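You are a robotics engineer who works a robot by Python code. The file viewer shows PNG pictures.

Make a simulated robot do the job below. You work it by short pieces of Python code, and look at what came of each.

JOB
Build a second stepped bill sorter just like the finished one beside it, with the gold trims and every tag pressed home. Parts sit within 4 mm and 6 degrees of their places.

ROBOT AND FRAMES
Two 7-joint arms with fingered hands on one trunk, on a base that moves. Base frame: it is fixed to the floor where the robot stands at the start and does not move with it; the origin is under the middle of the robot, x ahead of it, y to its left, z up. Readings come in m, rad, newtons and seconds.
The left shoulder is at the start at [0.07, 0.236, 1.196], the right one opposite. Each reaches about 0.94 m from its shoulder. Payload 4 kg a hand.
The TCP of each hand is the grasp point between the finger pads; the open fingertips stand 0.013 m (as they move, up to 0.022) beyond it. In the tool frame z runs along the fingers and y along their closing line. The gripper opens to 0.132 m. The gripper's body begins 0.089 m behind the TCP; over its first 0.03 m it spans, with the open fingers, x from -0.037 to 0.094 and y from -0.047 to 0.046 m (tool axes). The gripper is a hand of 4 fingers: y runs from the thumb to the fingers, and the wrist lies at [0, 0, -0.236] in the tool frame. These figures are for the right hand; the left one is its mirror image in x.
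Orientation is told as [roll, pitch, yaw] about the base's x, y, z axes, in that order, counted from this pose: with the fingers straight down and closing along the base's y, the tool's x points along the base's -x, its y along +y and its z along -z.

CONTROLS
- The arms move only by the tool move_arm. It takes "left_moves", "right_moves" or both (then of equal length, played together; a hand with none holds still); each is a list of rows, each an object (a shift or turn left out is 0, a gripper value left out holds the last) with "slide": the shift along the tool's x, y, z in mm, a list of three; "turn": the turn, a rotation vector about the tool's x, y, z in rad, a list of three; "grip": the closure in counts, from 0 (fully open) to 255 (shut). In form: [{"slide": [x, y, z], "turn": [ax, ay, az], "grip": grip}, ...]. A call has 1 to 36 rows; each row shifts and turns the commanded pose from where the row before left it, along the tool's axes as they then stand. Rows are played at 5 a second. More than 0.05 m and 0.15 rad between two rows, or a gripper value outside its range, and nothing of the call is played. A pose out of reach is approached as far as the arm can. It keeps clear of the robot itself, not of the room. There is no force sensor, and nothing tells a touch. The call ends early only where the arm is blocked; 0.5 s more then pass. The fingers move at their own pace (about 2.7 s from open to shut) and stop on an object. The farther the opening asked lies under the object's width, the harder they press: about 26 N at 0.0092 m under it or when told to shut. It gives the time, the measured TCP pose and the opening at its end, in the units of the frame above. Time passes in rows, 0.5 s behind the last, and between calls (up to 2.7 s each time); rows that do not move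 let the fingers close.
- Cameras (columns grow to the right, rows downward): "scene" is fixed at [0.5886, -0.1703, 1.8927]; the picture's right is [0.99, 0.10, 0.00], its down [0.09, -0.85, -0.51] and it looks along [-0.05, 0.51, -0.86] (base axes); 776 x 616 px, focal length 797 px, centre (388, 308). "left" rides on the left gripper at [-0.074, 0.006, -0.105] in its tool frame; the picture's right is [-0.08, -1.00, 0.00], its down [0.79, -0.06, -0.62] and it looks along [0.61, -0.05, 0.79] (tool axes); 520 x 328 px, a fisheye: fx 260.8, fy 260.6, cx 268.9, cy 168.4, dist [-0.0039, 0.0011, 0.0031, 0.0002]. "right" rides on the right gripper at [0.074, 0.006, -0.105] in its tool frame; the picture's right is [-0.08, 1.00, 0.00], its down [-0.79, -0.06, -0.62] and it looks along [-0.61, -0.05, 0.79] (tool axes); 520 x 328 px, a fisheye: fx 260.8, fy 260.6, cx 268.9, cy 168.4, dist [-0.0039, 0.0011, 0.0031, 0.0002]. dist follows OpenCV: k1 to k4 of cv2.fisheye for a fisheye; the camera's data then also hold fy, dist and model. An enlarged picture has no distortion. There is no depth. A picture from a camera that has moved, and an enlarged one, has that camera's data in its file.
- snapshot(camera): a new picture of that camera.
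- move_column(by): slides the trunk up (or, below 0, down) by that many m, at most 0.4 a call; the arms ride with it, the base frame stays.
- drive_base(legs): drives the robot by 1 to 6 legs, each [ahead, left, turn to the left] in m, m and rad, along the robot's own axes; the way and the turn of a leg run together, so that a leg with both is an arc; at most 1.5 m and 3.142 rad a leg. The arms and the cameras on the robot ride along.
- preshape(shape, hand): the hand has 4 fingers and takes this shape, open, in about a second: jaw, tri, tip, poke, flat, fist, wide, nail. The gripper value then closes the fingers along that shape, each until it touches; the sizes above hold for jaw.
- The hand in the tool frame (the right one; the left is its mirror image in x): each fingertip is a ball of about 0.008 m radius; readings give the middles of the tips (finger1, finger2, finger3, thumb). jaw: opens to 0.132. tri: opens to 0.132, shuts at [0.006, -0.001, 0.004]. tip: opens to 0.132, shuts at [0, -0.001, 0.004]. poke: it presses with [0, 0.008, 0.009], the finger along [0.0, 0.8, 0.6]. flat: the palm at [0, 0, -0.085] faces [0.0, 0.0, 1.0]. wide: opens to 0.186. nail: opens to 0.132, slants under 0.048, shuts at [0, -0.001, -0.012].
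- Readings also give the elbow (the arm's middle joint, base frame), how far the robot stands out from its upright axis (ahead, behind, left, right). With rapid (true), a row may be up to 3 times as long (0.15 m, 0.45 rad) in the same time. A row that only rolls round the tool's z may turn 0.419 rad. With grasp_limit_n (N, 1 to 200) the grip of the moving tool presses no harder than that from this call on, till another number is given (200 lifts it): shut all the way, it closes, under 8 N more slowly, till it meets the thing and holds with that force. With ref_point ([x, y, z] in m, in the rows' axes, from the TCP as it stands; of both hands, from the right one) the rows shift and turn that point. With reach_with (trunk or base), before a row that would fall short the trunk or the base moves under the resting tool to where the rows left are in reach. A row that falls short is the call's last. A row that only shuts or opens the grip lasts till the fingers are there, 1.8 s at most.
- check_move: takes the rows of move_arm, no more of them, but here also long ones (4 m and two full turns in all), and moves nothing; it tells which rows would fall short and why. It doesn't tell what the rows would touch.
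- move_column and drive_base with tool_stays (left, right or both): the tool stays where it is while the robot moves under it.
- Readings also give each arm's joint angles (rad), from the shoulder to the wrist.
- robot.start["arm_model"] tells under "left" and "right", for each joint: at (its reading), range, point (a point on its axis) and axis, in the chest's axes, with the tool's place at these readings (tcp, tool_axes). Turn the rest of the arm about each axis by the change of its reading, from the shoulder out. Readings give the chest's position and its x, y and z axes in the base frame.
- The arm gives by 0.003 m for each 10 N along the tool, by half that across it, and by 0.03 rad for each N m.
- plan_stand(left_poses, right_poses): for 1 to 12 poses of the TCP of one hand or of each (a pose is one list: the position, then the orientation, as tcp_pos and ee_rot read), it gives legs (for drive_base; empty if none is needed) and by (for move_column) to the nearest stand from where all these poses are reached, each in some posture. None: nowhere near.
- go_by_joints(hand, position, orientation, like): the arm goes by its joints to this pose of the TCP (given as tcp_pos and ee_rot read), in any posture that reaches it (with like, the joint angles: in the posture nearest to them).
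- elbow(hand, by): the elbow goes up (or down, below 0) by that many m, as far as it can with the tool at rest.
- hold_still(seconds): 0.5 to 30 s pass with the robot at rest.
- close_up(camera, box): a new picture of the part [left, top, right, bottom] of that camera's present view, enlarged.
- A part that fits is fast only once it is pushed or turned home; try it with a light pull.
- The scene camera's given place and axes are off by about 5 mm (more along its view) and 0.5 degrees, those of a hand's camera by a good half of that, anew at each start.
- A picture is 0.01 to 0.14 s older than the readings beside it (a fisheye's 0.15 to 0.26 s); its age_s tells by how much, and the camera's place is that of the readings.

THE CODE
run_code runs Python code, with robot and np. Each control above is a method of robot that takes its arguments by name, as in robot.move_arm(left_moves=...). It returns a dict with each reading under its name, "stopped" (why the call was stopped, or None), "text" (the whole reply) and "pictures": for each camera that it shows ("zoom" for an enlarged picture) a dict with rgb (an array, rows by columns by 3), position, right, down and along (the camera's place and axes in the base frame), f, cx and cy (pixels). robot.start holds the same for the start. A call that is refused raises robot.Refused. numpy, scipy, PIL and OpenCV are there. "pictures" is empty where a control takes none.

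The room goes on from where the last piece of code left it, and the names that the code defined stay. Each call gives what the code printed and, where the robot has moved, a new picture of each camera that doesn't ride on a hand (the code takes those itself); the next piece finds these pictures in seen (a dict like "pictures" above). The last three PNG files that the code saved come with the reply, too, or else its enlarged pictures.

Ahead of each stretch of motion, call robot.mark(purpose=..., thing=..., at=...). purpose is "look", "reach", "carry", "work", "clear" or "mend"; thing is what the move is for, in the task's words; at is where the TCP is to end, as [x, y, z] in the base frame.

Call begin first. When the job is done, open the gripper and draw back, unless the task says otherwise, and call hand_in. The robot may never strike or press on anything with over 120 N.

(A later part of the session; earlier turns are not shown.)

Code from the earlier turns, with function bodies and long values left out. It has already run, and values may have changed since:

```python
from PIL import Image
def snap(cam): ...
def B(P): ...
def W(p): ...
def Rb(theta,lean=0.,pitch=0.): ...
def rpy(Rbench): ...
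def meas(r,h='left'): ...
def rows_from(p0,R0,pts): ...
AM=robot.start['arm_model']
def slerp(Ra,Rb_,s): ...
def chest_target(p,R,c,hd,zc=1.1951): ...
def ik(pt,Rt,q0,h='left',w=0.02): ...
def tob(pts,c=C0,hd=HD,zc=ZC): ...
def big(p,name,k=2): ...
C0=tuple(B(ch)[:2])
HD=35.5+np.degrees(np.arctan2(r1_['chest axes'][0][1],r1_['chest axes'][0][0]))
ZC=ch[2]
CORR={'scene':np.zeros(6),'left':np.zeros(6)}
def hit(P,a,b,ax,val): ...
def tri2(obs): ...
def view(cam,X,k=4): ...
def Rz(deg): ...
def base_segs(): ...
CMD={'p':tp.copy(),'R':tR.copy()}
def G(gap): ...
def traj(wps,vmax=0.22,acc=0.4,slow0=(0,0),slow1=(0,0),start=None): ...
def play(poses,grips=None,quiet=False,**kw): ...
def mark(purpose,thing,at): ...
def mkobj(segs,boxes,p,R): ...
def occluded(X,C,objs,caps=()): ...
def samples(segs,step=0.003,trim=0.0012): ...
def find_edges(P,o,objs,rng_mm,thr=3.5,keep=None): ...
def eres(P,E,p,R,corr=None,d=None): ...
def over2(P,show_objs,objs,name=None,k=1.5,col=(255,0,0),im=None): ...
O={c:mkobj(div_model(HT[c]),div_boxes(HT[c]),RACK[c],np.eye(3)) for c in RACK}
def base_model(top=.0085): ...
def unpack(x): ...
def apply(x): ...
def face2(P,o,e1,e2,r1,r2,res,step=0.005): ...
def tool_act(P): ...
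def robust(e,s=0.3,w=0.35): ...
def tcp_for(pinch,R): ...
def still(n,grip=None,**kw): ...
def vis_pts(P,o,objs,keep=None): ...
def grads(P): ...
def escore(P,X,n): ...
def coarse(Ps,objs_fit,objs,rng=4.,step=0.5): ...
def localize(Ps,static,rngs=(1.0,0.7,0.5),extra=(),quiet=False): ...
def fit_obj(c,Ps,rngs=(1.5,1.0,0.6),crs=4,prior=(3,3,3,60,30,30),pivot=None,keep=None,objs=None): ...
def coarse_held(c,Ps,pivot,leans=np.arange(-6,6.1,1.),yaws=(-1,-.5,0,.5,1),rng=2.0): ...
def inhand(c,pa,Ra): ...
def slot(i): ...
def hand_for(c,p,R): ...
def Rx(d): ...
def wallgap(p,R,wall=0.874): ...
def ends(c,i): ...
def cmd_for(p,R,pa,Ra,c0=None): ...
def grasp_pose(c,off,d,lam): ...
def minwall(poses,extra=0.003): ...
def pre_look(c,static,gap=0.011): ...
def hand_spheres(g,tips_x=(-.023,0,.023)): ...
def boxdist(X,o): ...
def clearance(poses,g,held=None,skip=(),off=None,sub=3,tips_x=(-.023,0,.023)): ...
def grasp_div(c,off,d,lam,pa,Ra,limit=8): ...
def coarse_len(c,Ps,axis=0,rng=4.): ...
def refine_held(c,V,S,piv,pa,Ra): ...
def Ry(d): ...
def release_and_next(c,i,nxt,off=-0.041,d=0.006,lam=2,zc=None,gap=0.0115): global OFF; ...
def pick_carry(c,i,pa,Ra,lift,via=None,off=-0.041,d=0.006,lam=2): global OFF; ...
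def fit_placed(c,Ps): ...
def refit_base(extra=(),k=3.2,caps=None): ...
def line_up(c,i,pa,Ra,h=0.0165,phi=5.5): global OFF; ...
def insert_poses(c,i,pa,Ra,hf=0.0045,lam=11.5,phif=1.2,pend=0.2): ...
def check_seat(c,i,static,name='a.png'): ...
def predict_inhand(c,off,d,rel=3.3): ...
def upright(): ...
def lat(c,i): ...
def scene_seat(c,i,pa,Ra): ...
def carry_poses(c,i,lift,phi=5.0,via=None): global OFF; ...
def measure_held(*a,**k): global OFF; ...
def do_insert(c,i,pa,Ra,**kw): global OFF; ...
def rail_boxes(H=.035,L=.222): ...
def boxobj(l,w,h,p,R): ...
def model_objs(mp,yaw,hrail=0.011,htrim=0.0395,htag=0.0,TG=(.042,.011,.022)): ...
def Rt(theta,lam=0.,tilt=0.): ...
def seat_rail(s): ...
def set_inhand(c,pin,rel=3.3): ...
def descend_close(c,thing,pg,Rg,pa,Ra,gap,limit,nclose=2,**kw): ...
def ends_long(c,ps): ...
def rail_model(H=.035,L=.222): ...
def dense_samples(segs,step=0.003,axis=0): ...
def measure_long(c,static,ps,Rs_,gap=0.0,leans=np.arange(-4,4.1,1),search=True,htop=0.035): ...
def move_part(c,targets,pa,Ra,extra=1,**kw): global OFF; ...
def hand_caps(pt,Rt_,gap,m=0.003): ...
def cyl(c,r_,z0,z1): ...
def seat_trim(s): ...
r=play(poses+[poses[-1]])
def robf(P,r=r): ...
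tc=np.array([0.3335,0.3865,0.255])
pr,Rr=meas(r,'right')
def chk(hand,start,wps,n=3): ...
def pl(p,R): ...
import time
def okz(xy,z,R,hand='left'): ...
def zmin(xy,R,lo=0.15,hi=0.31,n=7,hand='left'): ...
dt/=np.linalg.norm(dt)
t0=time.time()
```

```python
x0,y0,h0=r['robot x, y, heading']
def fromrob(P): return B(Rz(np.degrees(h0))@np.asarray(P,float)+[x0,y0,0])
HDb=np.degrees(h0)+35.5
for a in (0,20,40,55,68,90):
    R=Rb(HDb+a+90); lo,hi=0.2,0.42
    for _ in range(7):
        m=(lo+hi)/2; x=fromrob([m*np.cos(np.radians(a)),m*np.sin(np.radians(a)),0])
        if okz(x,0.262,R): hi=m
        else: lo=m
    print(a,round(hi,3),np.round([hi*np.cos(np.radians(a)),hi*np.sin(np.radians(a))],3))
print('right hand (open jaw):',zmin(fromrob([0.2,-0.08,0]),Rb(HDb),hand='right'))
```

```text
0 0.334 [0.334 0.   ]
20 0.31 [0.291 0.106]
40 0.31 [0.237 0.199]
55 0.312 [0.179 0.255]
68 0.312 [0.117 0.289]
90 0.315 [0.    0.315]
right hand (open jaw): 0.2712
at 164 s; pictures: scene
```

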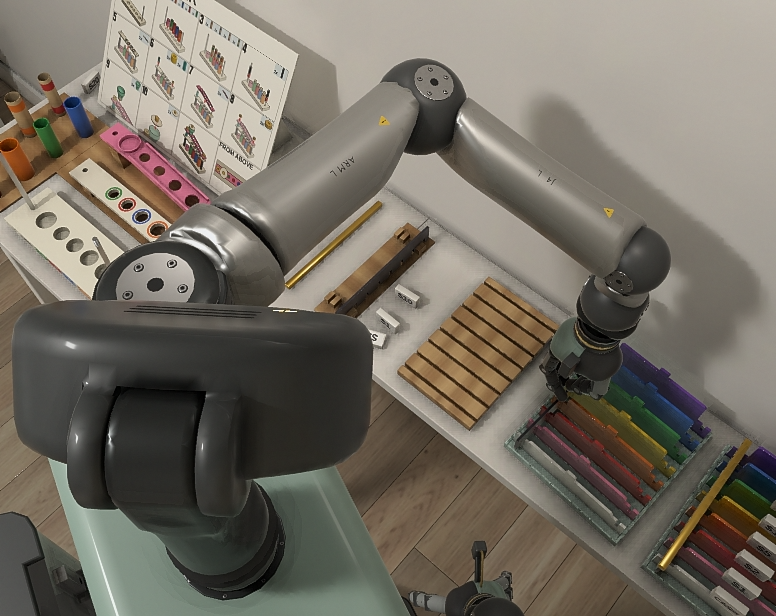

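```python
q0=np.array(r['left_joint angles']); print(np.round(np.array(AM['left']['range']),2).tolist(), C0,HD,ZC)
def sim(poses,q0,zc=ZC,c=None,hd=None,every=2):
    c=C0 if c is None else c; hd=HD if hd is None else hd; q=q0.copy()
    for i,(p,R) in enumerate(poses):
        pt_,Rt_=chest_target(p,R,c,hd,zc); q,e,m,pts=ik(pt_,Rt_,q)
        if i%every==0 or i==len(poses)-1: print(i,np.round(p,3),'err %.3f marg %.2f'%(e,m),np.round(q,2),'elbow',np.round(tob(pts[3],c,hd,zc)[0],2))
    return q
for thf in (194.6,):
    wps=[(CMD['p']+[-0.005,-0.005,0.035],CMD['R'],0.02),(np.array([0.36,0.53,0.885]),Rb(150,8),0.06),(np.array([0.325,0.47,0.72]),Rb(185,8),0.08),(np.array([0.3335,0.40,0.50]),Rb(thf))]
    poses,fr=traj(wps,vmax=0.25,acc=0.4); print(len(poses))
    sim(poses,q0)
    print(robot.check_move(left_moves=rows_from(CMD['p'],CMD['R'],[(p,R,None) for p,R in poses]))['text'])
```

```text
[[-1.15, 2.97], [-0.4, 2.57], [-2.57, 2.57], [0.03, 2.51], [-1.47, 1.47], [-2.01, 2.01], [-3.0, 3.0]] (np.float64(0.3942725556058618), np.float64(0.18738770476213915)) 68.64180689285381 1.2901
20
0 [0.447 0.738 0.878] err 0.000 marg 0.35 [ 1.7   0.44 -2.1   1.63 -1.12  0.09 -1.68] elbow [0.21 0.68 1.32]
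2 [0.433 0.71  0.903] err 0.000 marg 0.34 [ 1.77  0.5  -2.1   1.82 -1.12  0.06 -1.44] elbow [0.18 0.68 1.34]
4 [0.412 0.657 0.898] err 0.000 marg 0.34 [ 1.76  0.57 -2.1   2.05 -1.13 -0.09 -1.  ] elbow [0.16 0.68 1.34]
6 [0.39  0.604 0.893] err 0.000 marg 0.26 [ 1.76  0.57 -2.13  2.25 -1.14 -0.23 -0.54] elbow [0.16 0.68 1.33]
8 [0.369 0.553 0.882] err 0.000 marg 0.10 [ 1.74  0.5  -2.2   2.41 -1.15 -0.39 -0.03] elbow [0.18 0.68 1.33]
10 [0.35  0.513 0.837] err 0.000 marg 0.09 [ 1.58  0.42 -2.27  2.42 -1.16 -0.6   0.38] elbow [0.21 0.68 1.28]
12 [0.334 0.483 0.754] err 0.000 marg 0.26 [ 1.2   0.53 -2.18  2.25 -1.19 -0.86  0.45] elbow [0.16 0.66 1.16]
14 [0.328 0.451 0.661] err 0.000 marg 0.52 [ 0.11  0.75 -1.15  1.99 -0.91 -1.2  -0.53] elbow [0.02 0.45 1.02]
16 [0.331 0.421 0.567] err 0.000 marg 0.82 [ 0.03  0.65 -1.23  1.7  -0.41 -1.05 -0.91] elbow [0.03 0.42 1.  ]
18 [0.333 0.402 0.507] err 0.000 marg 0.94 [ 0.    0.54 -1.23  1.46 -0.29 -0.92 -1.01] elbow [0.06 0.4  0.98]
19 [0.334 0.4   0.5  ] err 0.000 marg 0.92 [-0.    0.52 -1.23  1.42 -0.28 -0.91 -1.02] elbow [0.07 0.4  0.98]
every row is in reach
left fingertips at the last pose, as now bent (base frame): [[0.484, 0.142, 0.497], [0.501, 0.123, 0.493], [0.527, 0.127, 0.497], [0.505, 0.134, 0.498]]
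at 164 s; pictures: scene
```

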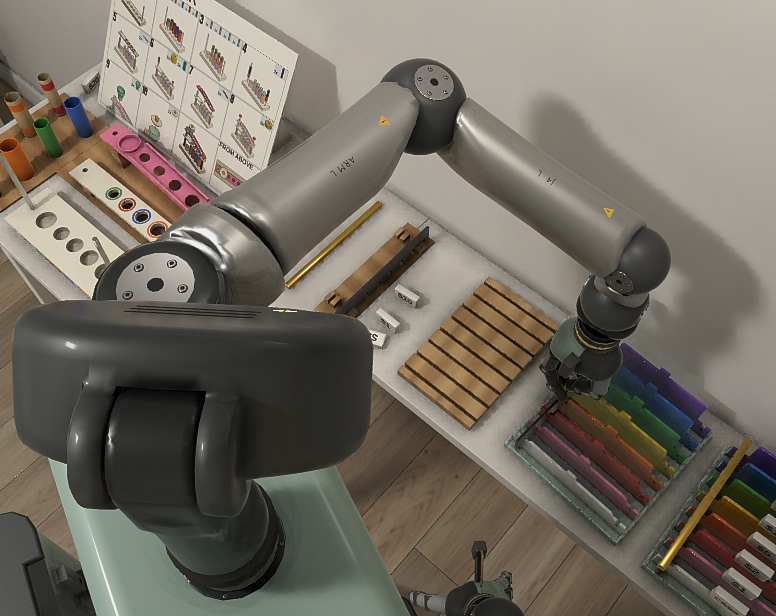

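```python
print(clearance(poses,0.0,skip=['trimB']))
mark('mend','gold trim',poses[-1][0])
r=play(poses+[poses[-1]]); print(r['text']); print('elbow',B(np.array(r['left_elbow'])))
big(snap('left'),'a.png'); big(snap('right'),'b.png')
```

```text
{}
t 169.2 stop None tcp [0.3356 0.3987 0.4987] dev mm [ 2.1 -1.3 -1.3] rot dev deg [ 0.03 -0.11 -0.1 ] gap 0.0 q [ 0.62  0.4  -2.17  1.41 -0.41 -0.7  -0.09]
time: 169.2
left_tcp_pos: [0.5047, 0.1297, 0.4987]
left_ee_rot: [0.0, 0.002, 2.775]
left_finger_gap: 0.0
left_shape: jaw
left_fingertips: [[-0.0224, -0.0028, 0.0018], [0.0005, 0.0089, 0.006], [0.0233, -0.0041, 0.0019], [0.0005, -0.0029, 0.0007]]
left_joint angles: [0.621, 0.396, -2.169, 1.407, -0.408, -0.7, -0.094]
left_elbow: [0.4485, 0.3431, 1.0134]
right_tcp_pos: [0.6743, 0.0993, 0.5775]
right_ee_rot: [-0.093, 0.379, -1.425]
right_finger_gap: 0.1321
right_shape: jaw
right_fingertips: [[0.0231, 0.0741, 0.0054], [0.0, 0.0733, 0.0048], [-0.0234, 0.0745, 0.0052], [0.0003, -0.0749, 0.0039]]
right_joint angles: [-0.206, 0.117, -0.496, 1.459, -0.496, -0.904, 1.363]
right_elbow: [0.5938, -0.2835, 0.9439]
left joints allow a turn about the tool's z of: [3.316, -5.411]
trunk travel left (down, up): [-0.77, 0.17]
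robot x, y, heading: [0.4329, -0.0764, 0.582]
stands out: [0.393, 0.288, 0.431, 0.333]
chest position: [0.4306, -0.0786, 1.2915]
chest axes: [[0.8373, 0.5467, -0.0016], [-0.5467, 0.8373, -0.0004], [0.0011, 0.0012, 1.0]]
elbow [0.1659 0.5398 1.0134]
at 169 s; pictures: scene, a.png, b.png
```

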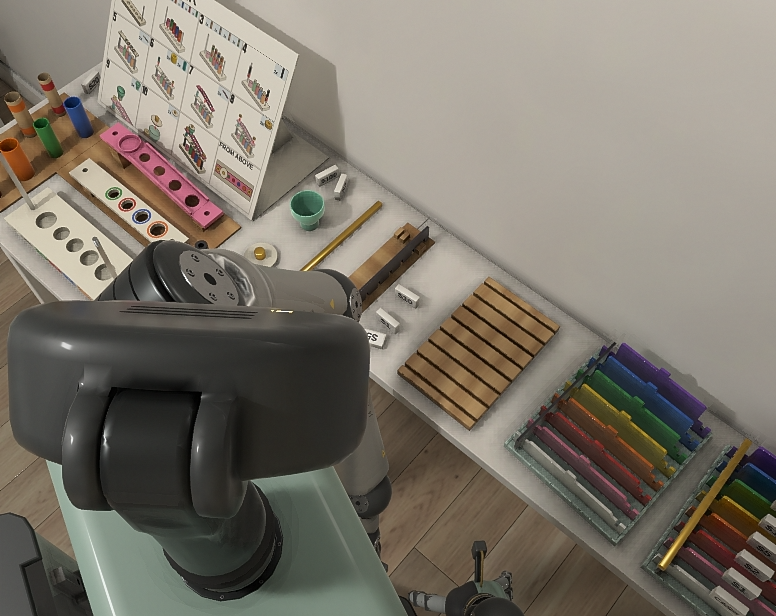

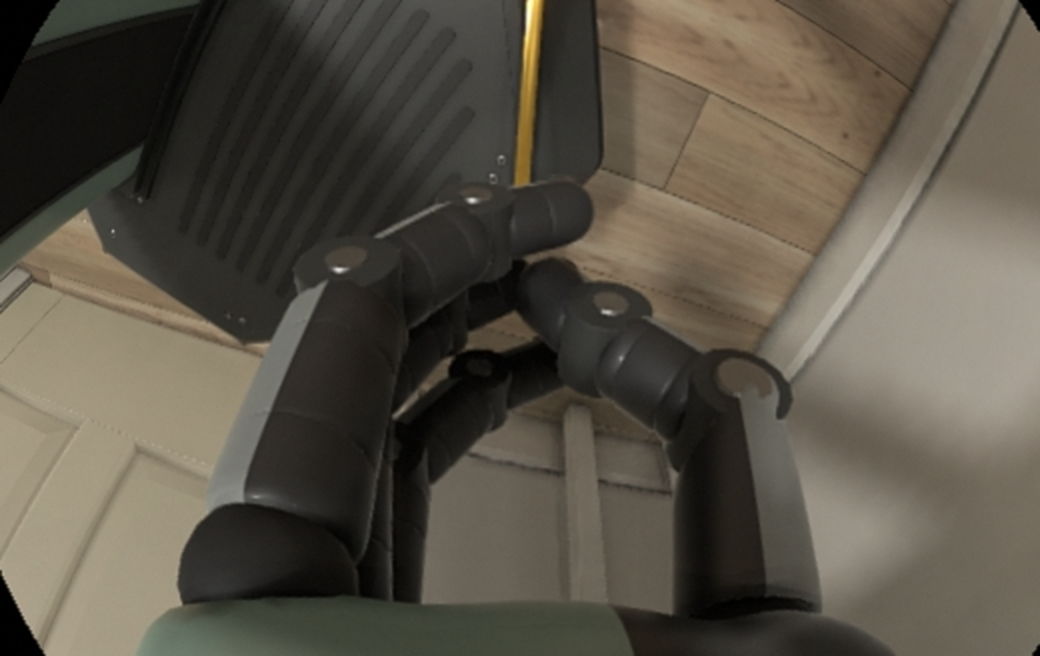

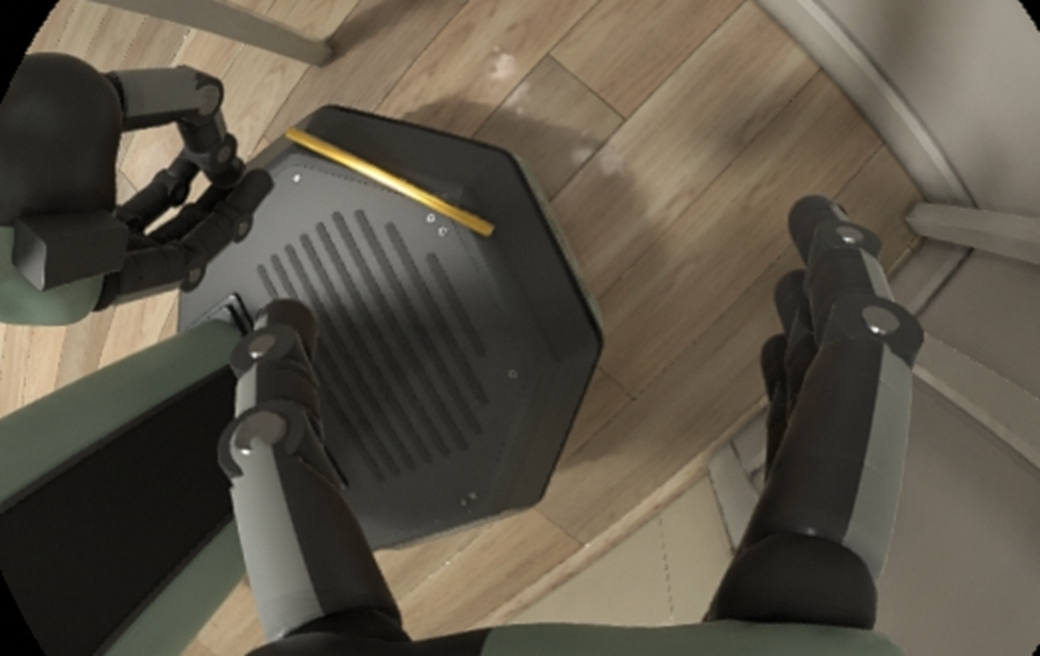

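```python
L1=view('left',tc+dt*-0.06,2.2); L2=view('left',tc+dt*0.06,5); L3=view('left',tc+dt*-0.1,5)
R1=view('right',tc,4.3)
for P,n in ((L1,'a.png'),(L2,'b.png'),(R1,'c.png')): big(P,n)
print(L1['rgb'].shape,L2['rgb'].shape,R1['rgb'].shape)
```

```text
(520, 520, 3) (520, 520, 3) (520, 520, 3)
at 169 s; pictures: a.png, b.png, c.png
```

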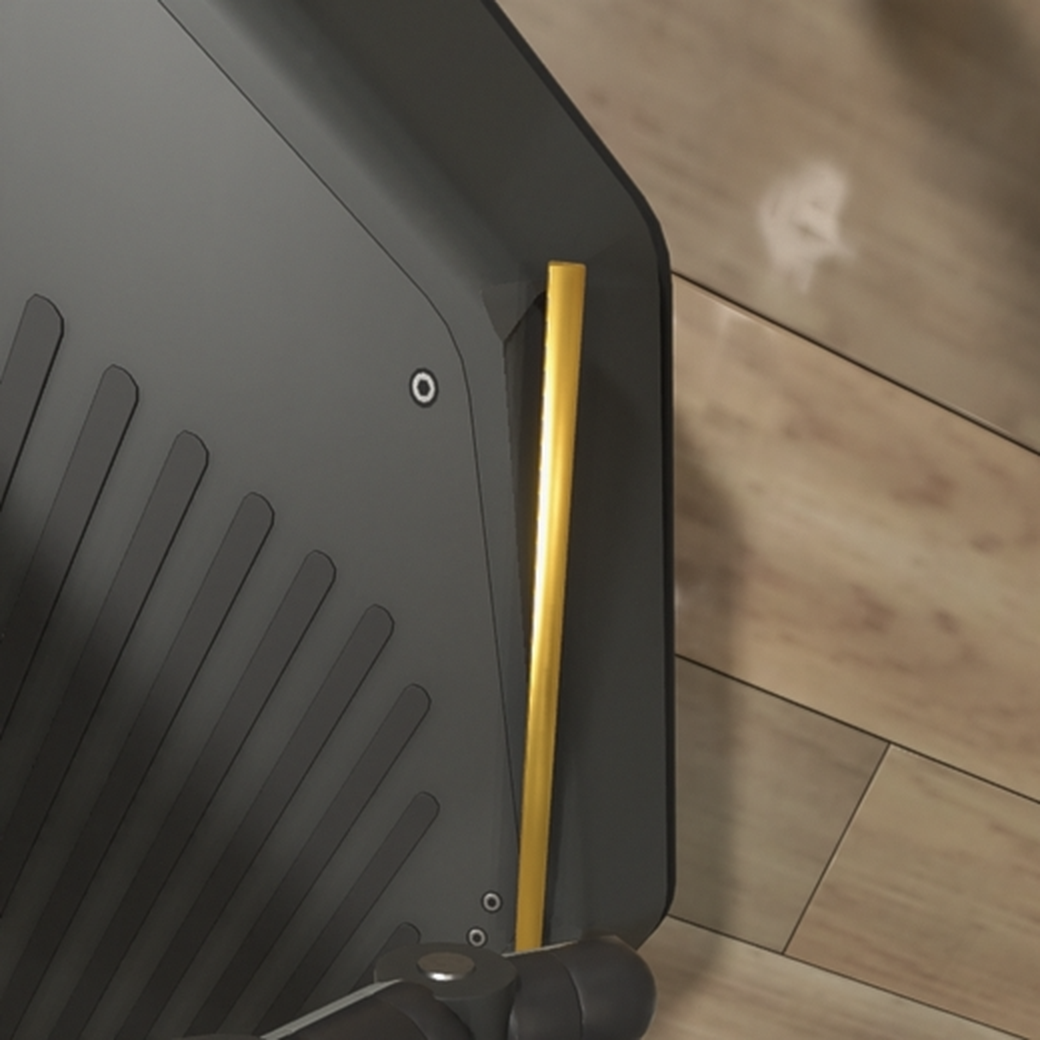

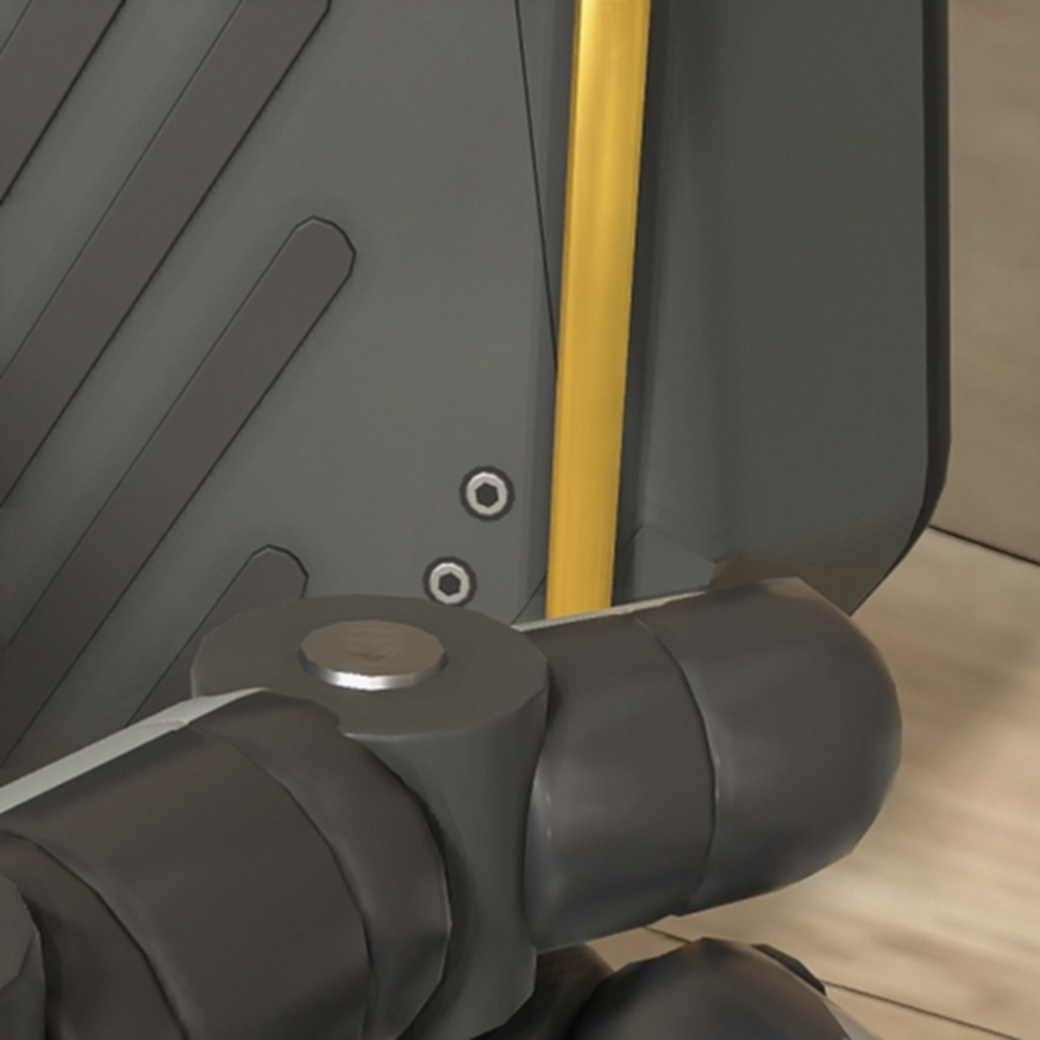

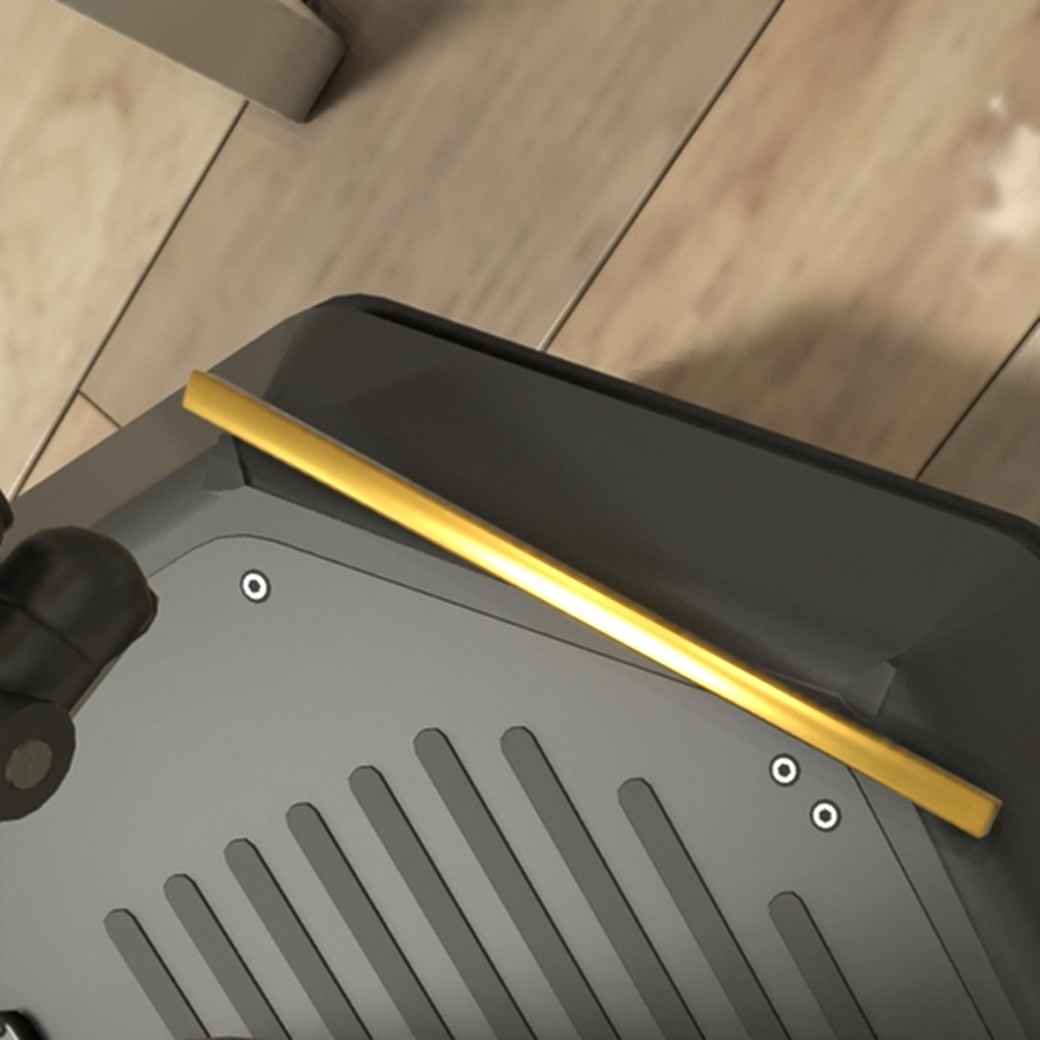

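```python
h=lambda a,b:((a+.5)/2-.5,(b+.5)/2-.5)
for n,ob in {'end':[(L1,*h(567,263)),(R1,*h(188,388))],'b1':[(L1,*h(423.5,387.5)),(R1,*h(255,586))],'b2':[(L2,*h(487,494.5)),(R1,*h(784,769.5))],'b3':[(L2,*h(449.5,583)),(R1,*h(825,815.5))],
  'stain':[(L1,*h(765,212)),(R1,*h(996,103))],'joint':[(L1,*h(672,273)),(R1,*h(540,350))]}.items():
    X,e=tri2(ob); print(n,np.round(X,4),e,np.round(robf(X),3))
print(CORR)
```

```text
end [0.2131 0.3576 0.2465] [5.0, 5.0] [0.091 0.232 0.246]
b1 [0.2495 0.325  0.2373] [4.6, 4.6] [0.074 0.186 0.237]
b2 [0.3897 0.3874 0.2417] [4.9, 4.9] [0.182 0.078 0.242]
b3 [0.4055 0.3856 0.2417] [4.9, 4.9] [0.186 0.063 0.242]
stain [-0.1798  0.6037 -1.3615] [53.9, 53.9] [ 0.179  0.687 -1.361]
joint [0.1704 0.3888 0.0118] [11.6, 11.6] [0.104 0.283 0.012]
{'scene': array([ 0.0035, -0.0015, -0.0001, -0.0008, -0.0038, -0.0021]), 'left': array([ 0.0008,  0.0003,  0.0005,  0.001 , -0.0016,  0.0022]), 'right': array([0., 0., 0., 0., 0., 0.])}
at 169 s; pictures: none, as the robot has not moved
```

```python
LV=[L1,L2,L3]
mark('mend','gold trim',[0.3335,0.388,0.33])
r=robot.preshape(shape='nail',hand='left'); print(r['left_fingertips'],r['left_finger_gap'])
poses,_=traj([(np.array([0.331,0.389,0.46]),Rb(194.6))],vmax=0.1)
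poses=poses+[poses[-1]]*2
r=play(poses,[G(0.03)]*len(poses),grasp_limit_n=5); print(r['left_fingertips'],'elbow',B(np.array(r['left_elbow'])))
big(snap('left'),'a.png'); big(snap('right'),'b.png')
```

```text
[[-0.0231, 0.0943, -0.005], [-0.0003, 0.0711, 0.0073], [0.0229, 0.0991, -0.01], [-0.0004, -0.068, 0.0073]] 0.1318
t 171.8 stop None tcp [0.3312 0.3883 0.4596] dev mm [ 0.2 -0.7 -0.4] rot dev deg [ 0.03 -0.11  0.01] gap 0.05 q [ 0.54  0.32 -2.19  1.22 -0.33 -0.62 -0.14]
[[-0.0229, 0.1007, -0.0115], [-0.0006, 0.0261, -0.0106], [0.023, 0.098, -0.0083], [0.0002, -0.0402, -0.002]] elbow [0.1791 0.5135 0.9921]
at 172 s; pictures: scene, a.png, b.png
```

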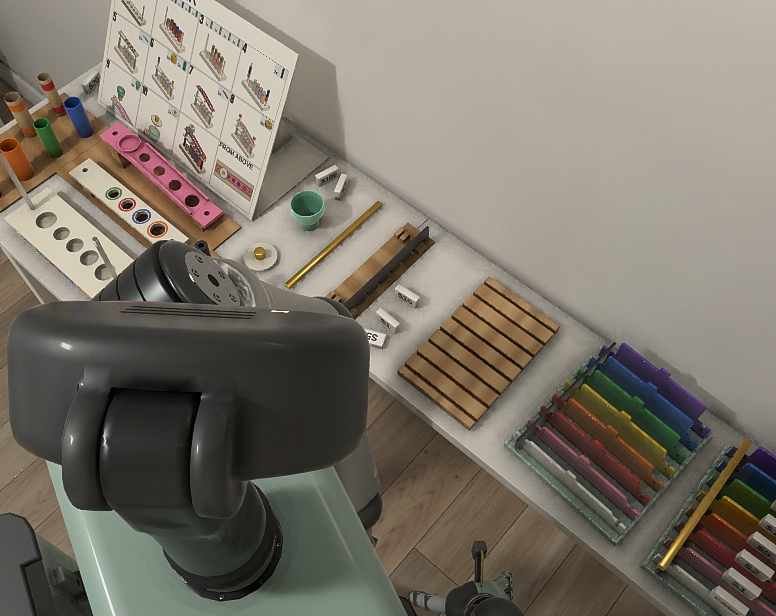

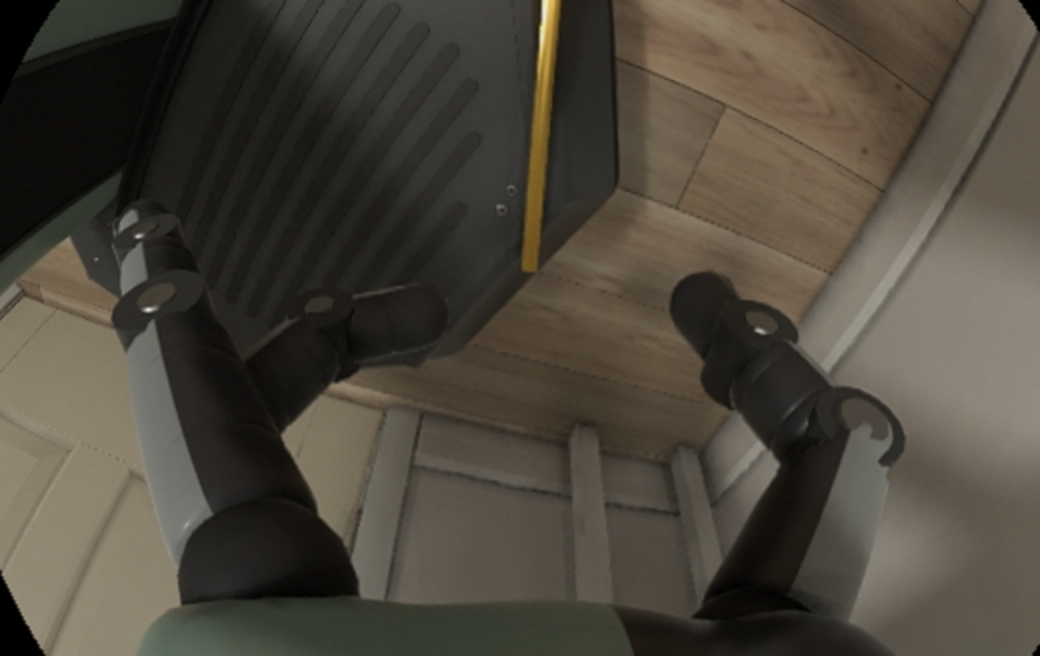

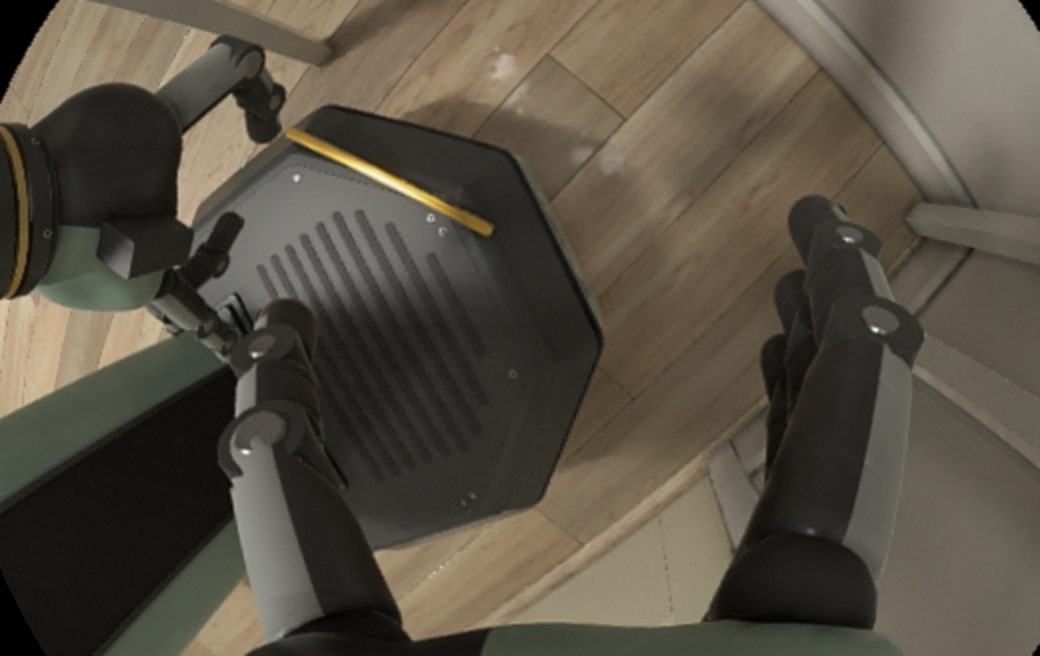

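```python
LW=[view('left',tc+dt*s,k) for s,k in ((-0.06,2.2),(0.09,5))]
mark('mend','gold trim',[0.331,0.389,0.33])
r=robot.move_column(by=-0.13); print(r['stopped'],r['time'],meas(r)[0],r['left_fingertips'],r['left_finger_gap'],'elbow',B(np.array(r['left_elbow'])),r['chest position'])
CMD['p']=CMD['p']+[0,0,-0.13]; CMD['last']=r
LN=[view('left',tc+dt*s,k) for s,k in ((-0.03,1.7),(0.09,5),(0.0,3))]
big(LN[0],'a.png'); big(LN[1],'b.png'); Image.fromarray(np.hstack([LW[0]['rgb'],LW[1]['rgb']])).save('c.png')
```

```text
None 174.4 [0.3306 0.3881 0.3278] [[-0.024, 0.1006, -0.0104], [-0.0002, 0.0233, -0.0112], [0.0233, 0.1008, -0.0095], [0.0004, -0.0239, -0.012]] 0.0301 elbow [0.1829 0.5161 0.8628] [0.4301, -0.0775, 1.1607]
at 174 s; pictures: scene, a.png, b.png, c.png
```

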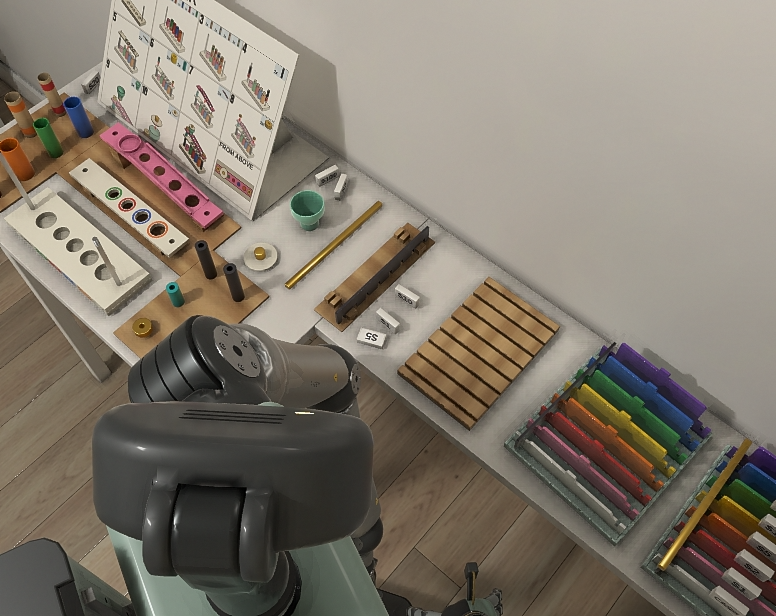

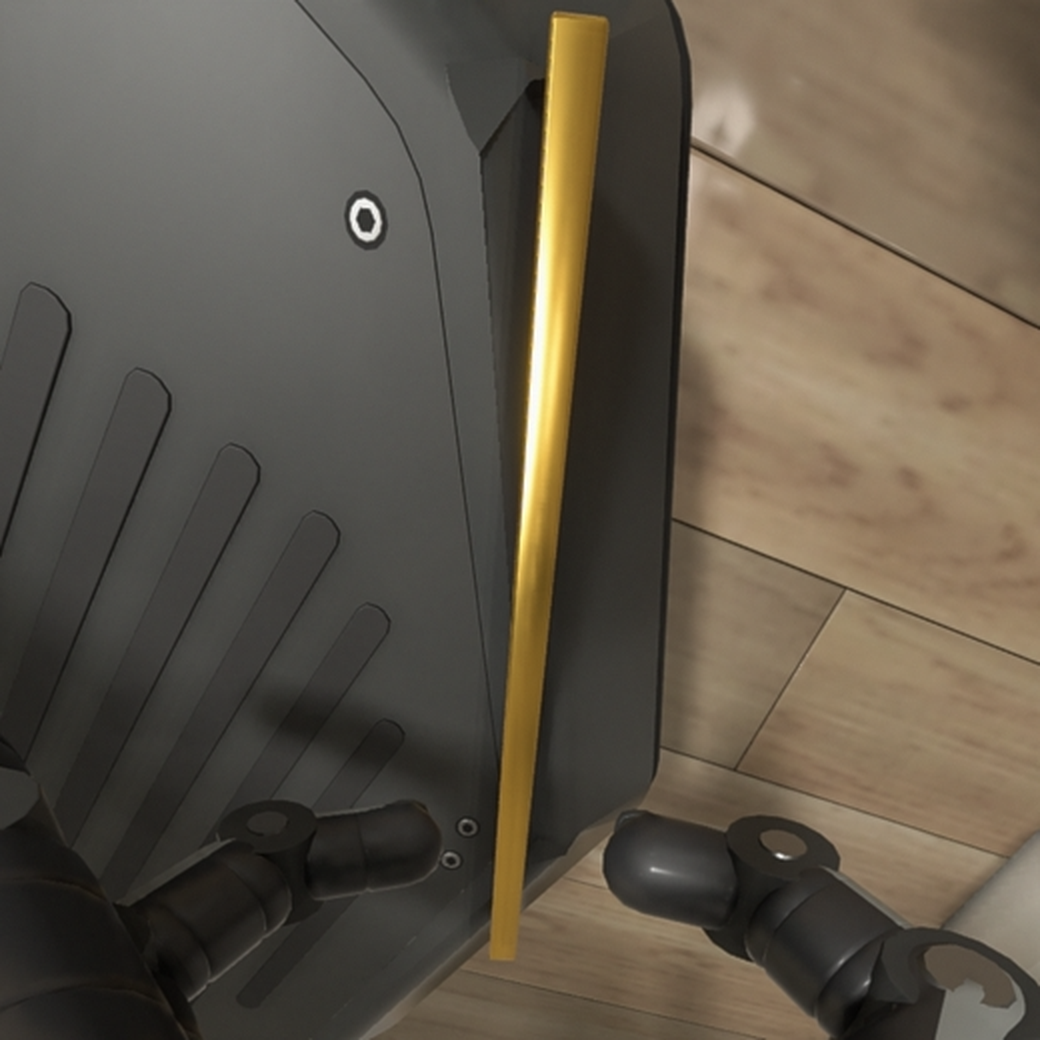

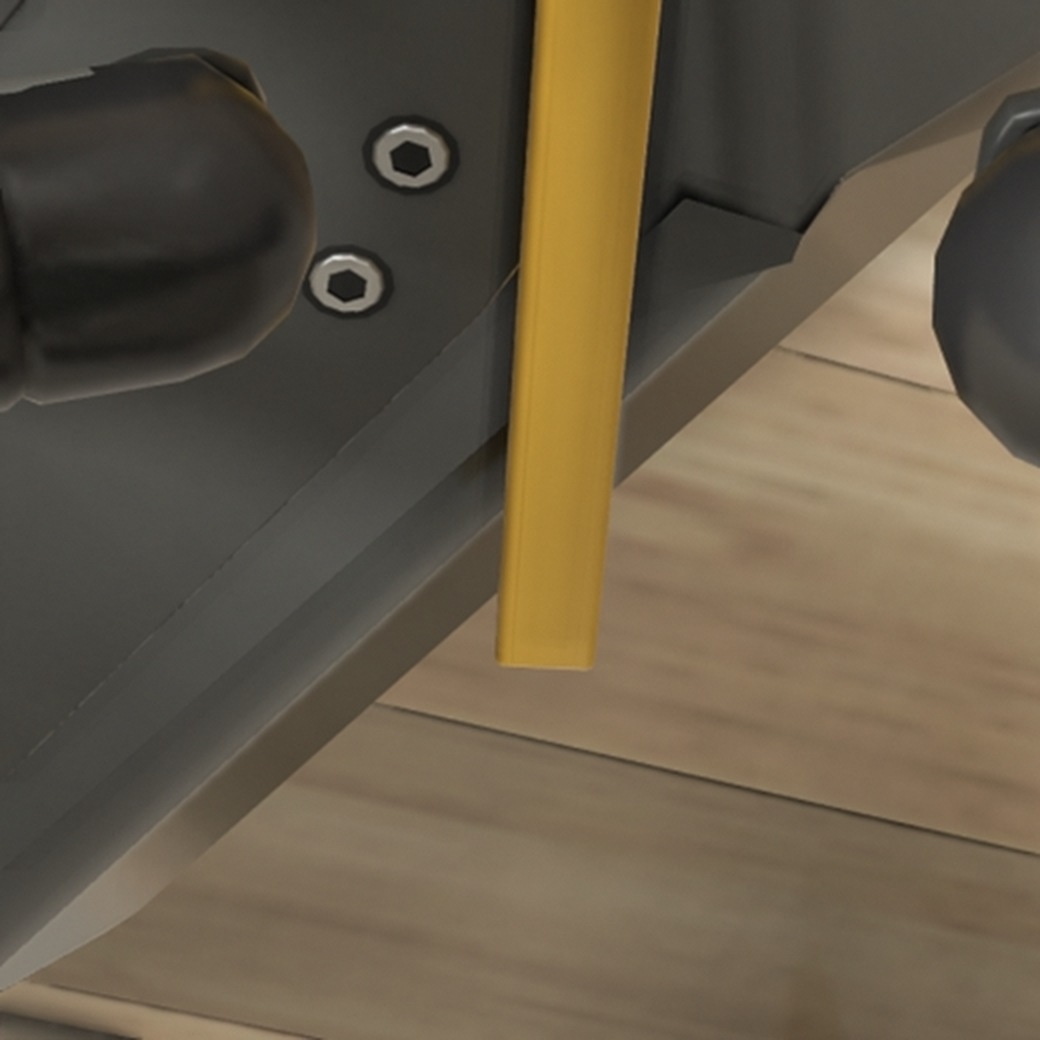

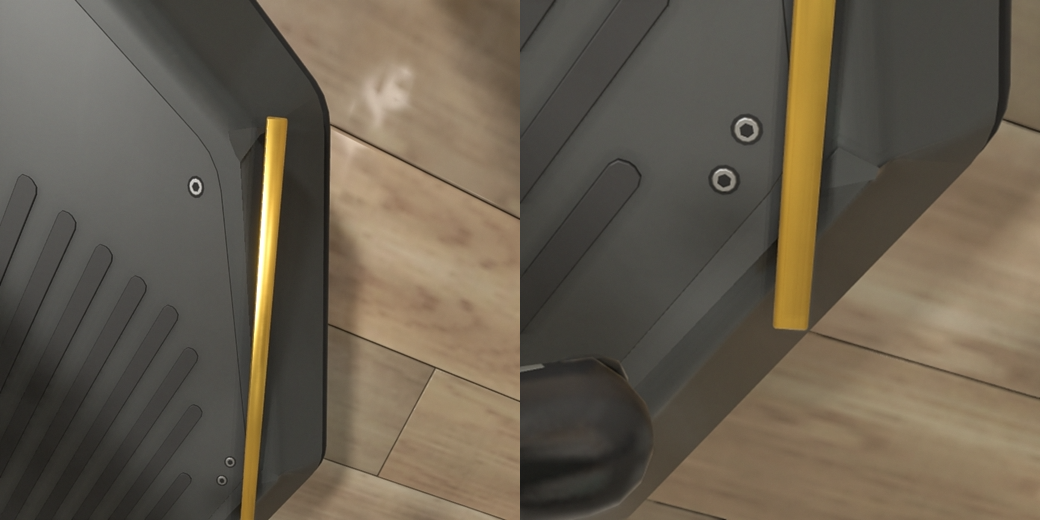

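```python
for n,ob in {'endL':[(LN[0],*h(580,14)),(LW[0],277,117.5)],'endR':[(LN[1],*h(545,667)),(LW[1],790.5-520,329.3)],'b1':[(LN[0],*h(366,220)),(LW[0],195.3,186.5)],'b2':[(LN[1],*h(411.5,157)),(LW[1],746.3-520,129.5)],'b3':[(LN[1],*h(347,284)),(LW[1],724-520,180)]}.items():
    X,e=tri2(ob); print(n,np.round(X,4),e)
for z in (0.25,0.255,0.26,0.265):
    a=hit(LN[0],*h(580,14),2,z); b=hit(LN[1],*h(545,667),2,z); w=hit(LN[0],*h(552,13),2,z)-hit(LN[0],*h(608,17),2,z)
    print(z,np.round(a,4),np.round(b,4),round(np.linalg.norm(a-b),4),round(np.linalg.norm(w),4))
SC={n:view('scene',np.array(x),6) for n,x in {'tags':(0.165,0.67,0.81),'back':(-0.09,0.80,0.81),'Af':(0,0.63,0.80),'Ab':(0,0.81,0.8)}.items()}
over2(SC['tags'],[O[k] for k in ('$1','$10','railR')],O.values(),'a.png',k=1.5)
over2(SC['back'],[O[k] for k in ('$100','$2','trimA')],O.values(),'b.png',k=1.5)
big(snap('right'),'c.png')
```

```text
endL [0.2132 0.359  0.2531] [0.1, 0.1]
endR [0.4346 0.4165 0.2607] [0.3, 0.3]
b1 [0.2501 0.3274 0.2483] [0.4, 0.4]
b2 [0.3846 0.3879 0.2541] [0.1, 0.1]
b3 [0.4002 0.3863 0.2537] [0.2, 0.2]
0.25 [0.2124 0.3588 0.25  ] [0.4453 0.4194 0.25  ] 0.2407 0.01
0.255 [0.2137 0.359  0.255 ] [0.4403 0.4179 0.255 ] 0.2341 0.0097
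0.26 [0.2151 0.3591 0.26  ] [0.4353 0.4164 0.26  ] 0.2276 0.0094
0.265 [0.2164 0.3593 0.265 ] [0.4304 0.4149 0.265 ] 0.2211 0.0092
at 174 s; pictures: a.png, b.png, c.png
```

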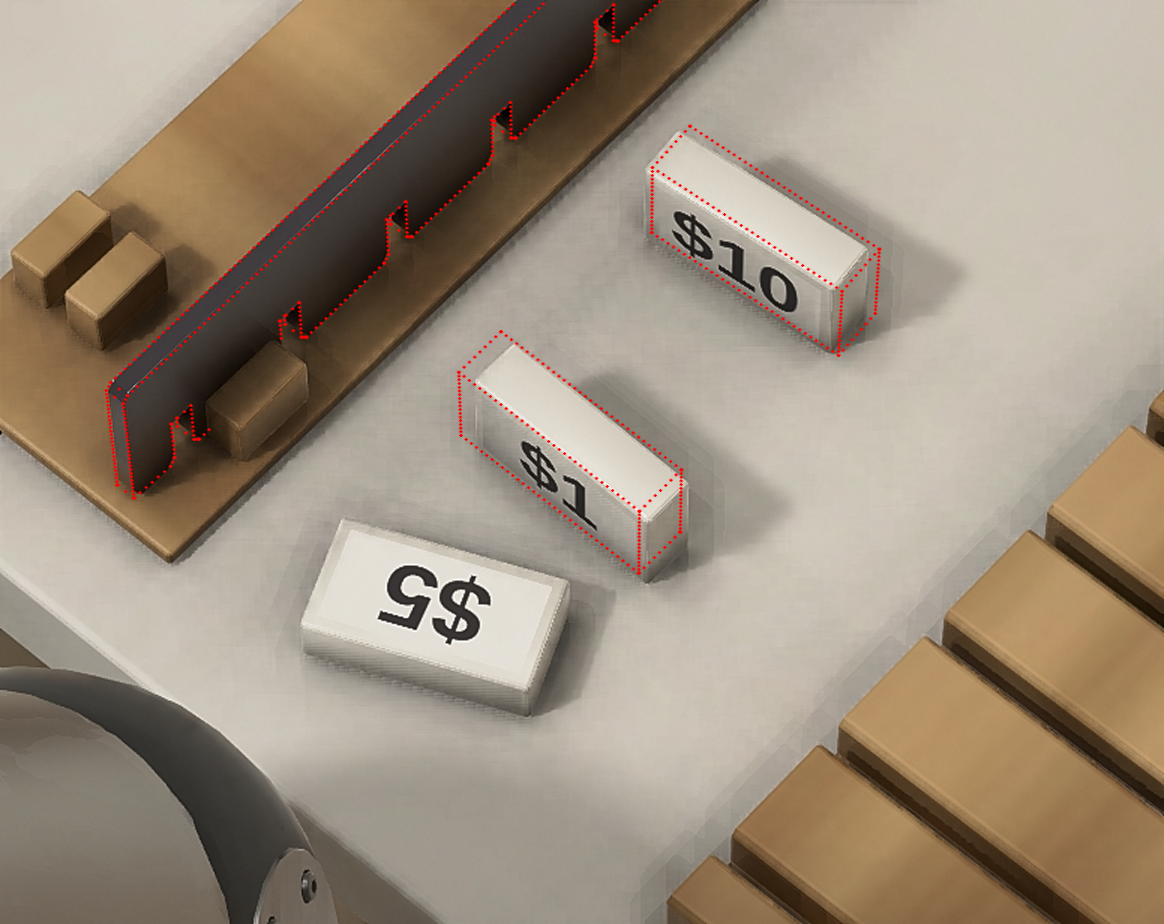

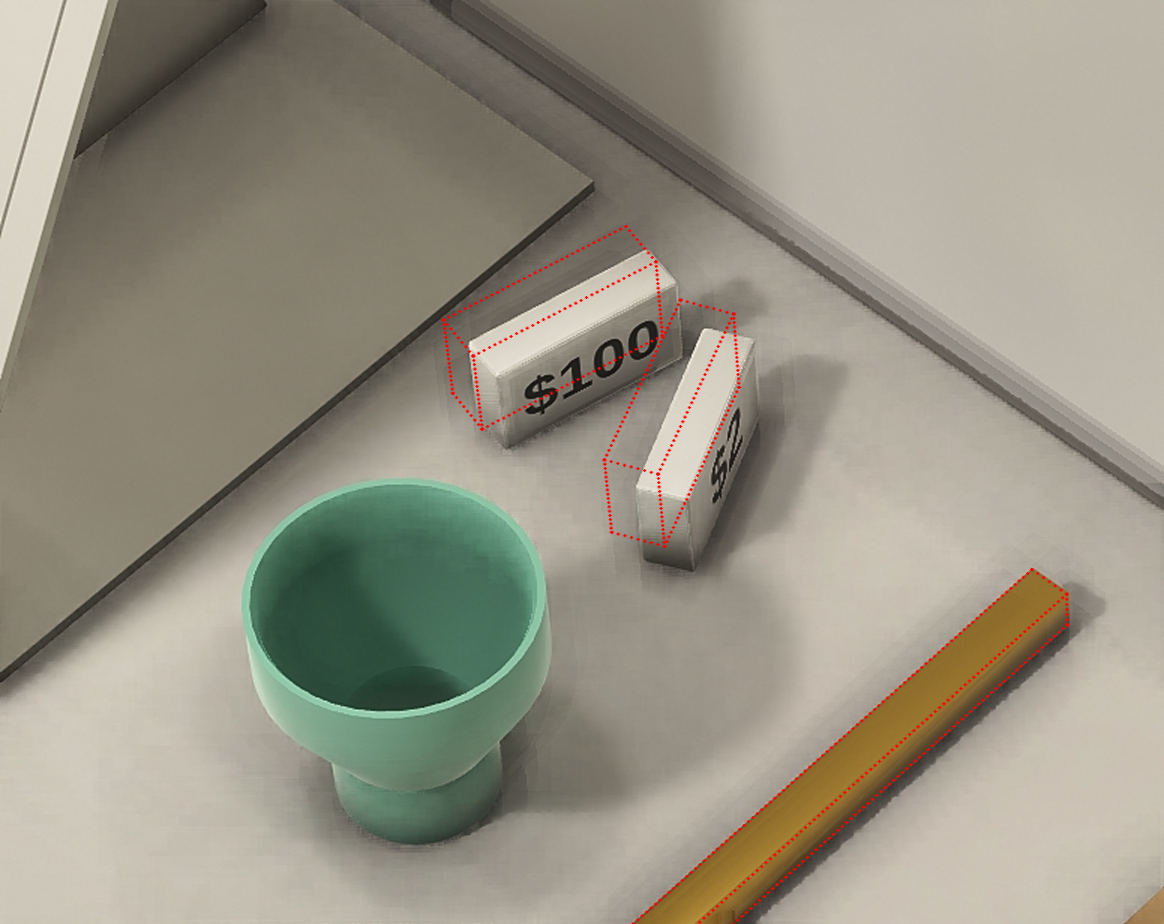

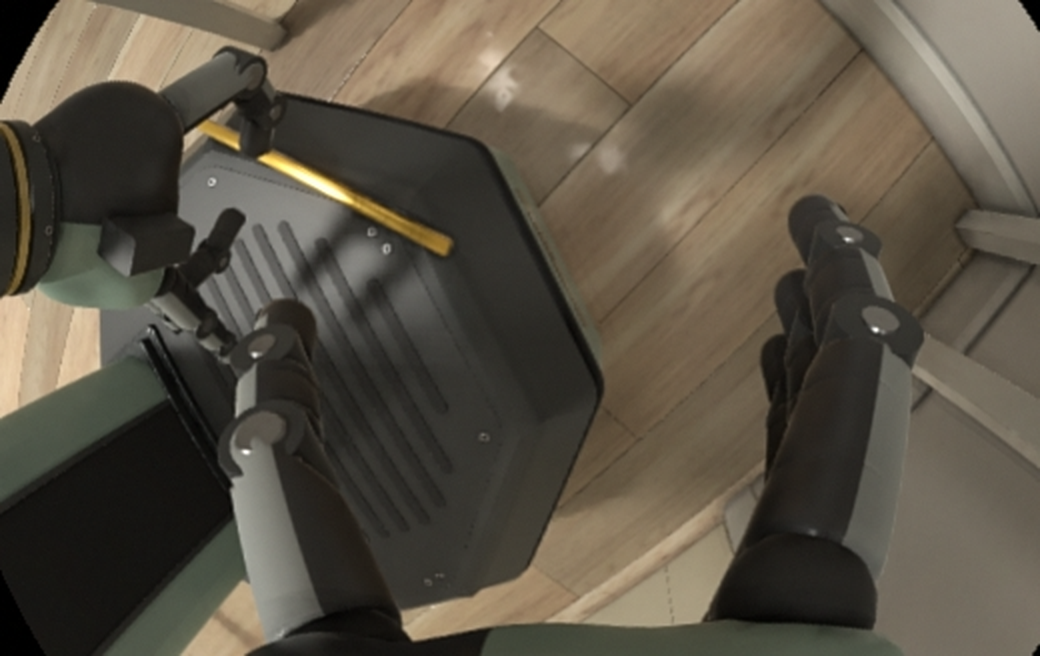

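```python
eL=hit(LN[0],*h(580,14),2,0.2607); eR=hit(LN[1],*h(545,667),2,0.2607); tc=(eL+eR)/2; dt=(eR-eL)/np.linalg.norm(eR-eL); yawT=np.degrees(np.arctan2(dt[1],dt[0])); print(tc,yawT)
Rg=Rb(180+yawT)
zs=[0.30,0.28,0.27,0.265,0.262,0.259,0.256,0.253,0.25,0.247,0.244,0.24]
rows=rows_from(CMD['p'],CMD['R'],[(np.array([tc[0],tc[1],z]),Rg,None) for z in zs])
print(robot.check_move(left_moves=rows)['text'])
print(zmin(tc,Rg,lo=0.22,hi=0.29))
z=view('right',meas(r)[0]+[0,0,0.02],5); big(z,'a.png')
z=view('left',meas(r)[0]+[0,0,0.011],4); big(z,'b.png')
```

```text
[0.325  0.3877 0.2607] 14.583448432350648
left hand would fall short: row 7, 9, 11, 12 (row 7: the arm would meet the robot's body; short by 0.003 m and 0.0 rad; no clear posture reaches the last pose from here; it does with the base -0.141 m ahead and -0.141 to the left and the trunk moved by -0.15; with reach_with the robot looks for a place from which the rows are in reach)
left fingertips at the last pose, as now bent (base frame): [[0.432, 0.039, 0.249], [0.482, 0.104, 0.25], [0.476, 0.024, 0.248], [0.498, 0.148, 0.251]]
0.2572
at 174 s; pictures: scene, a.png, b.png
```

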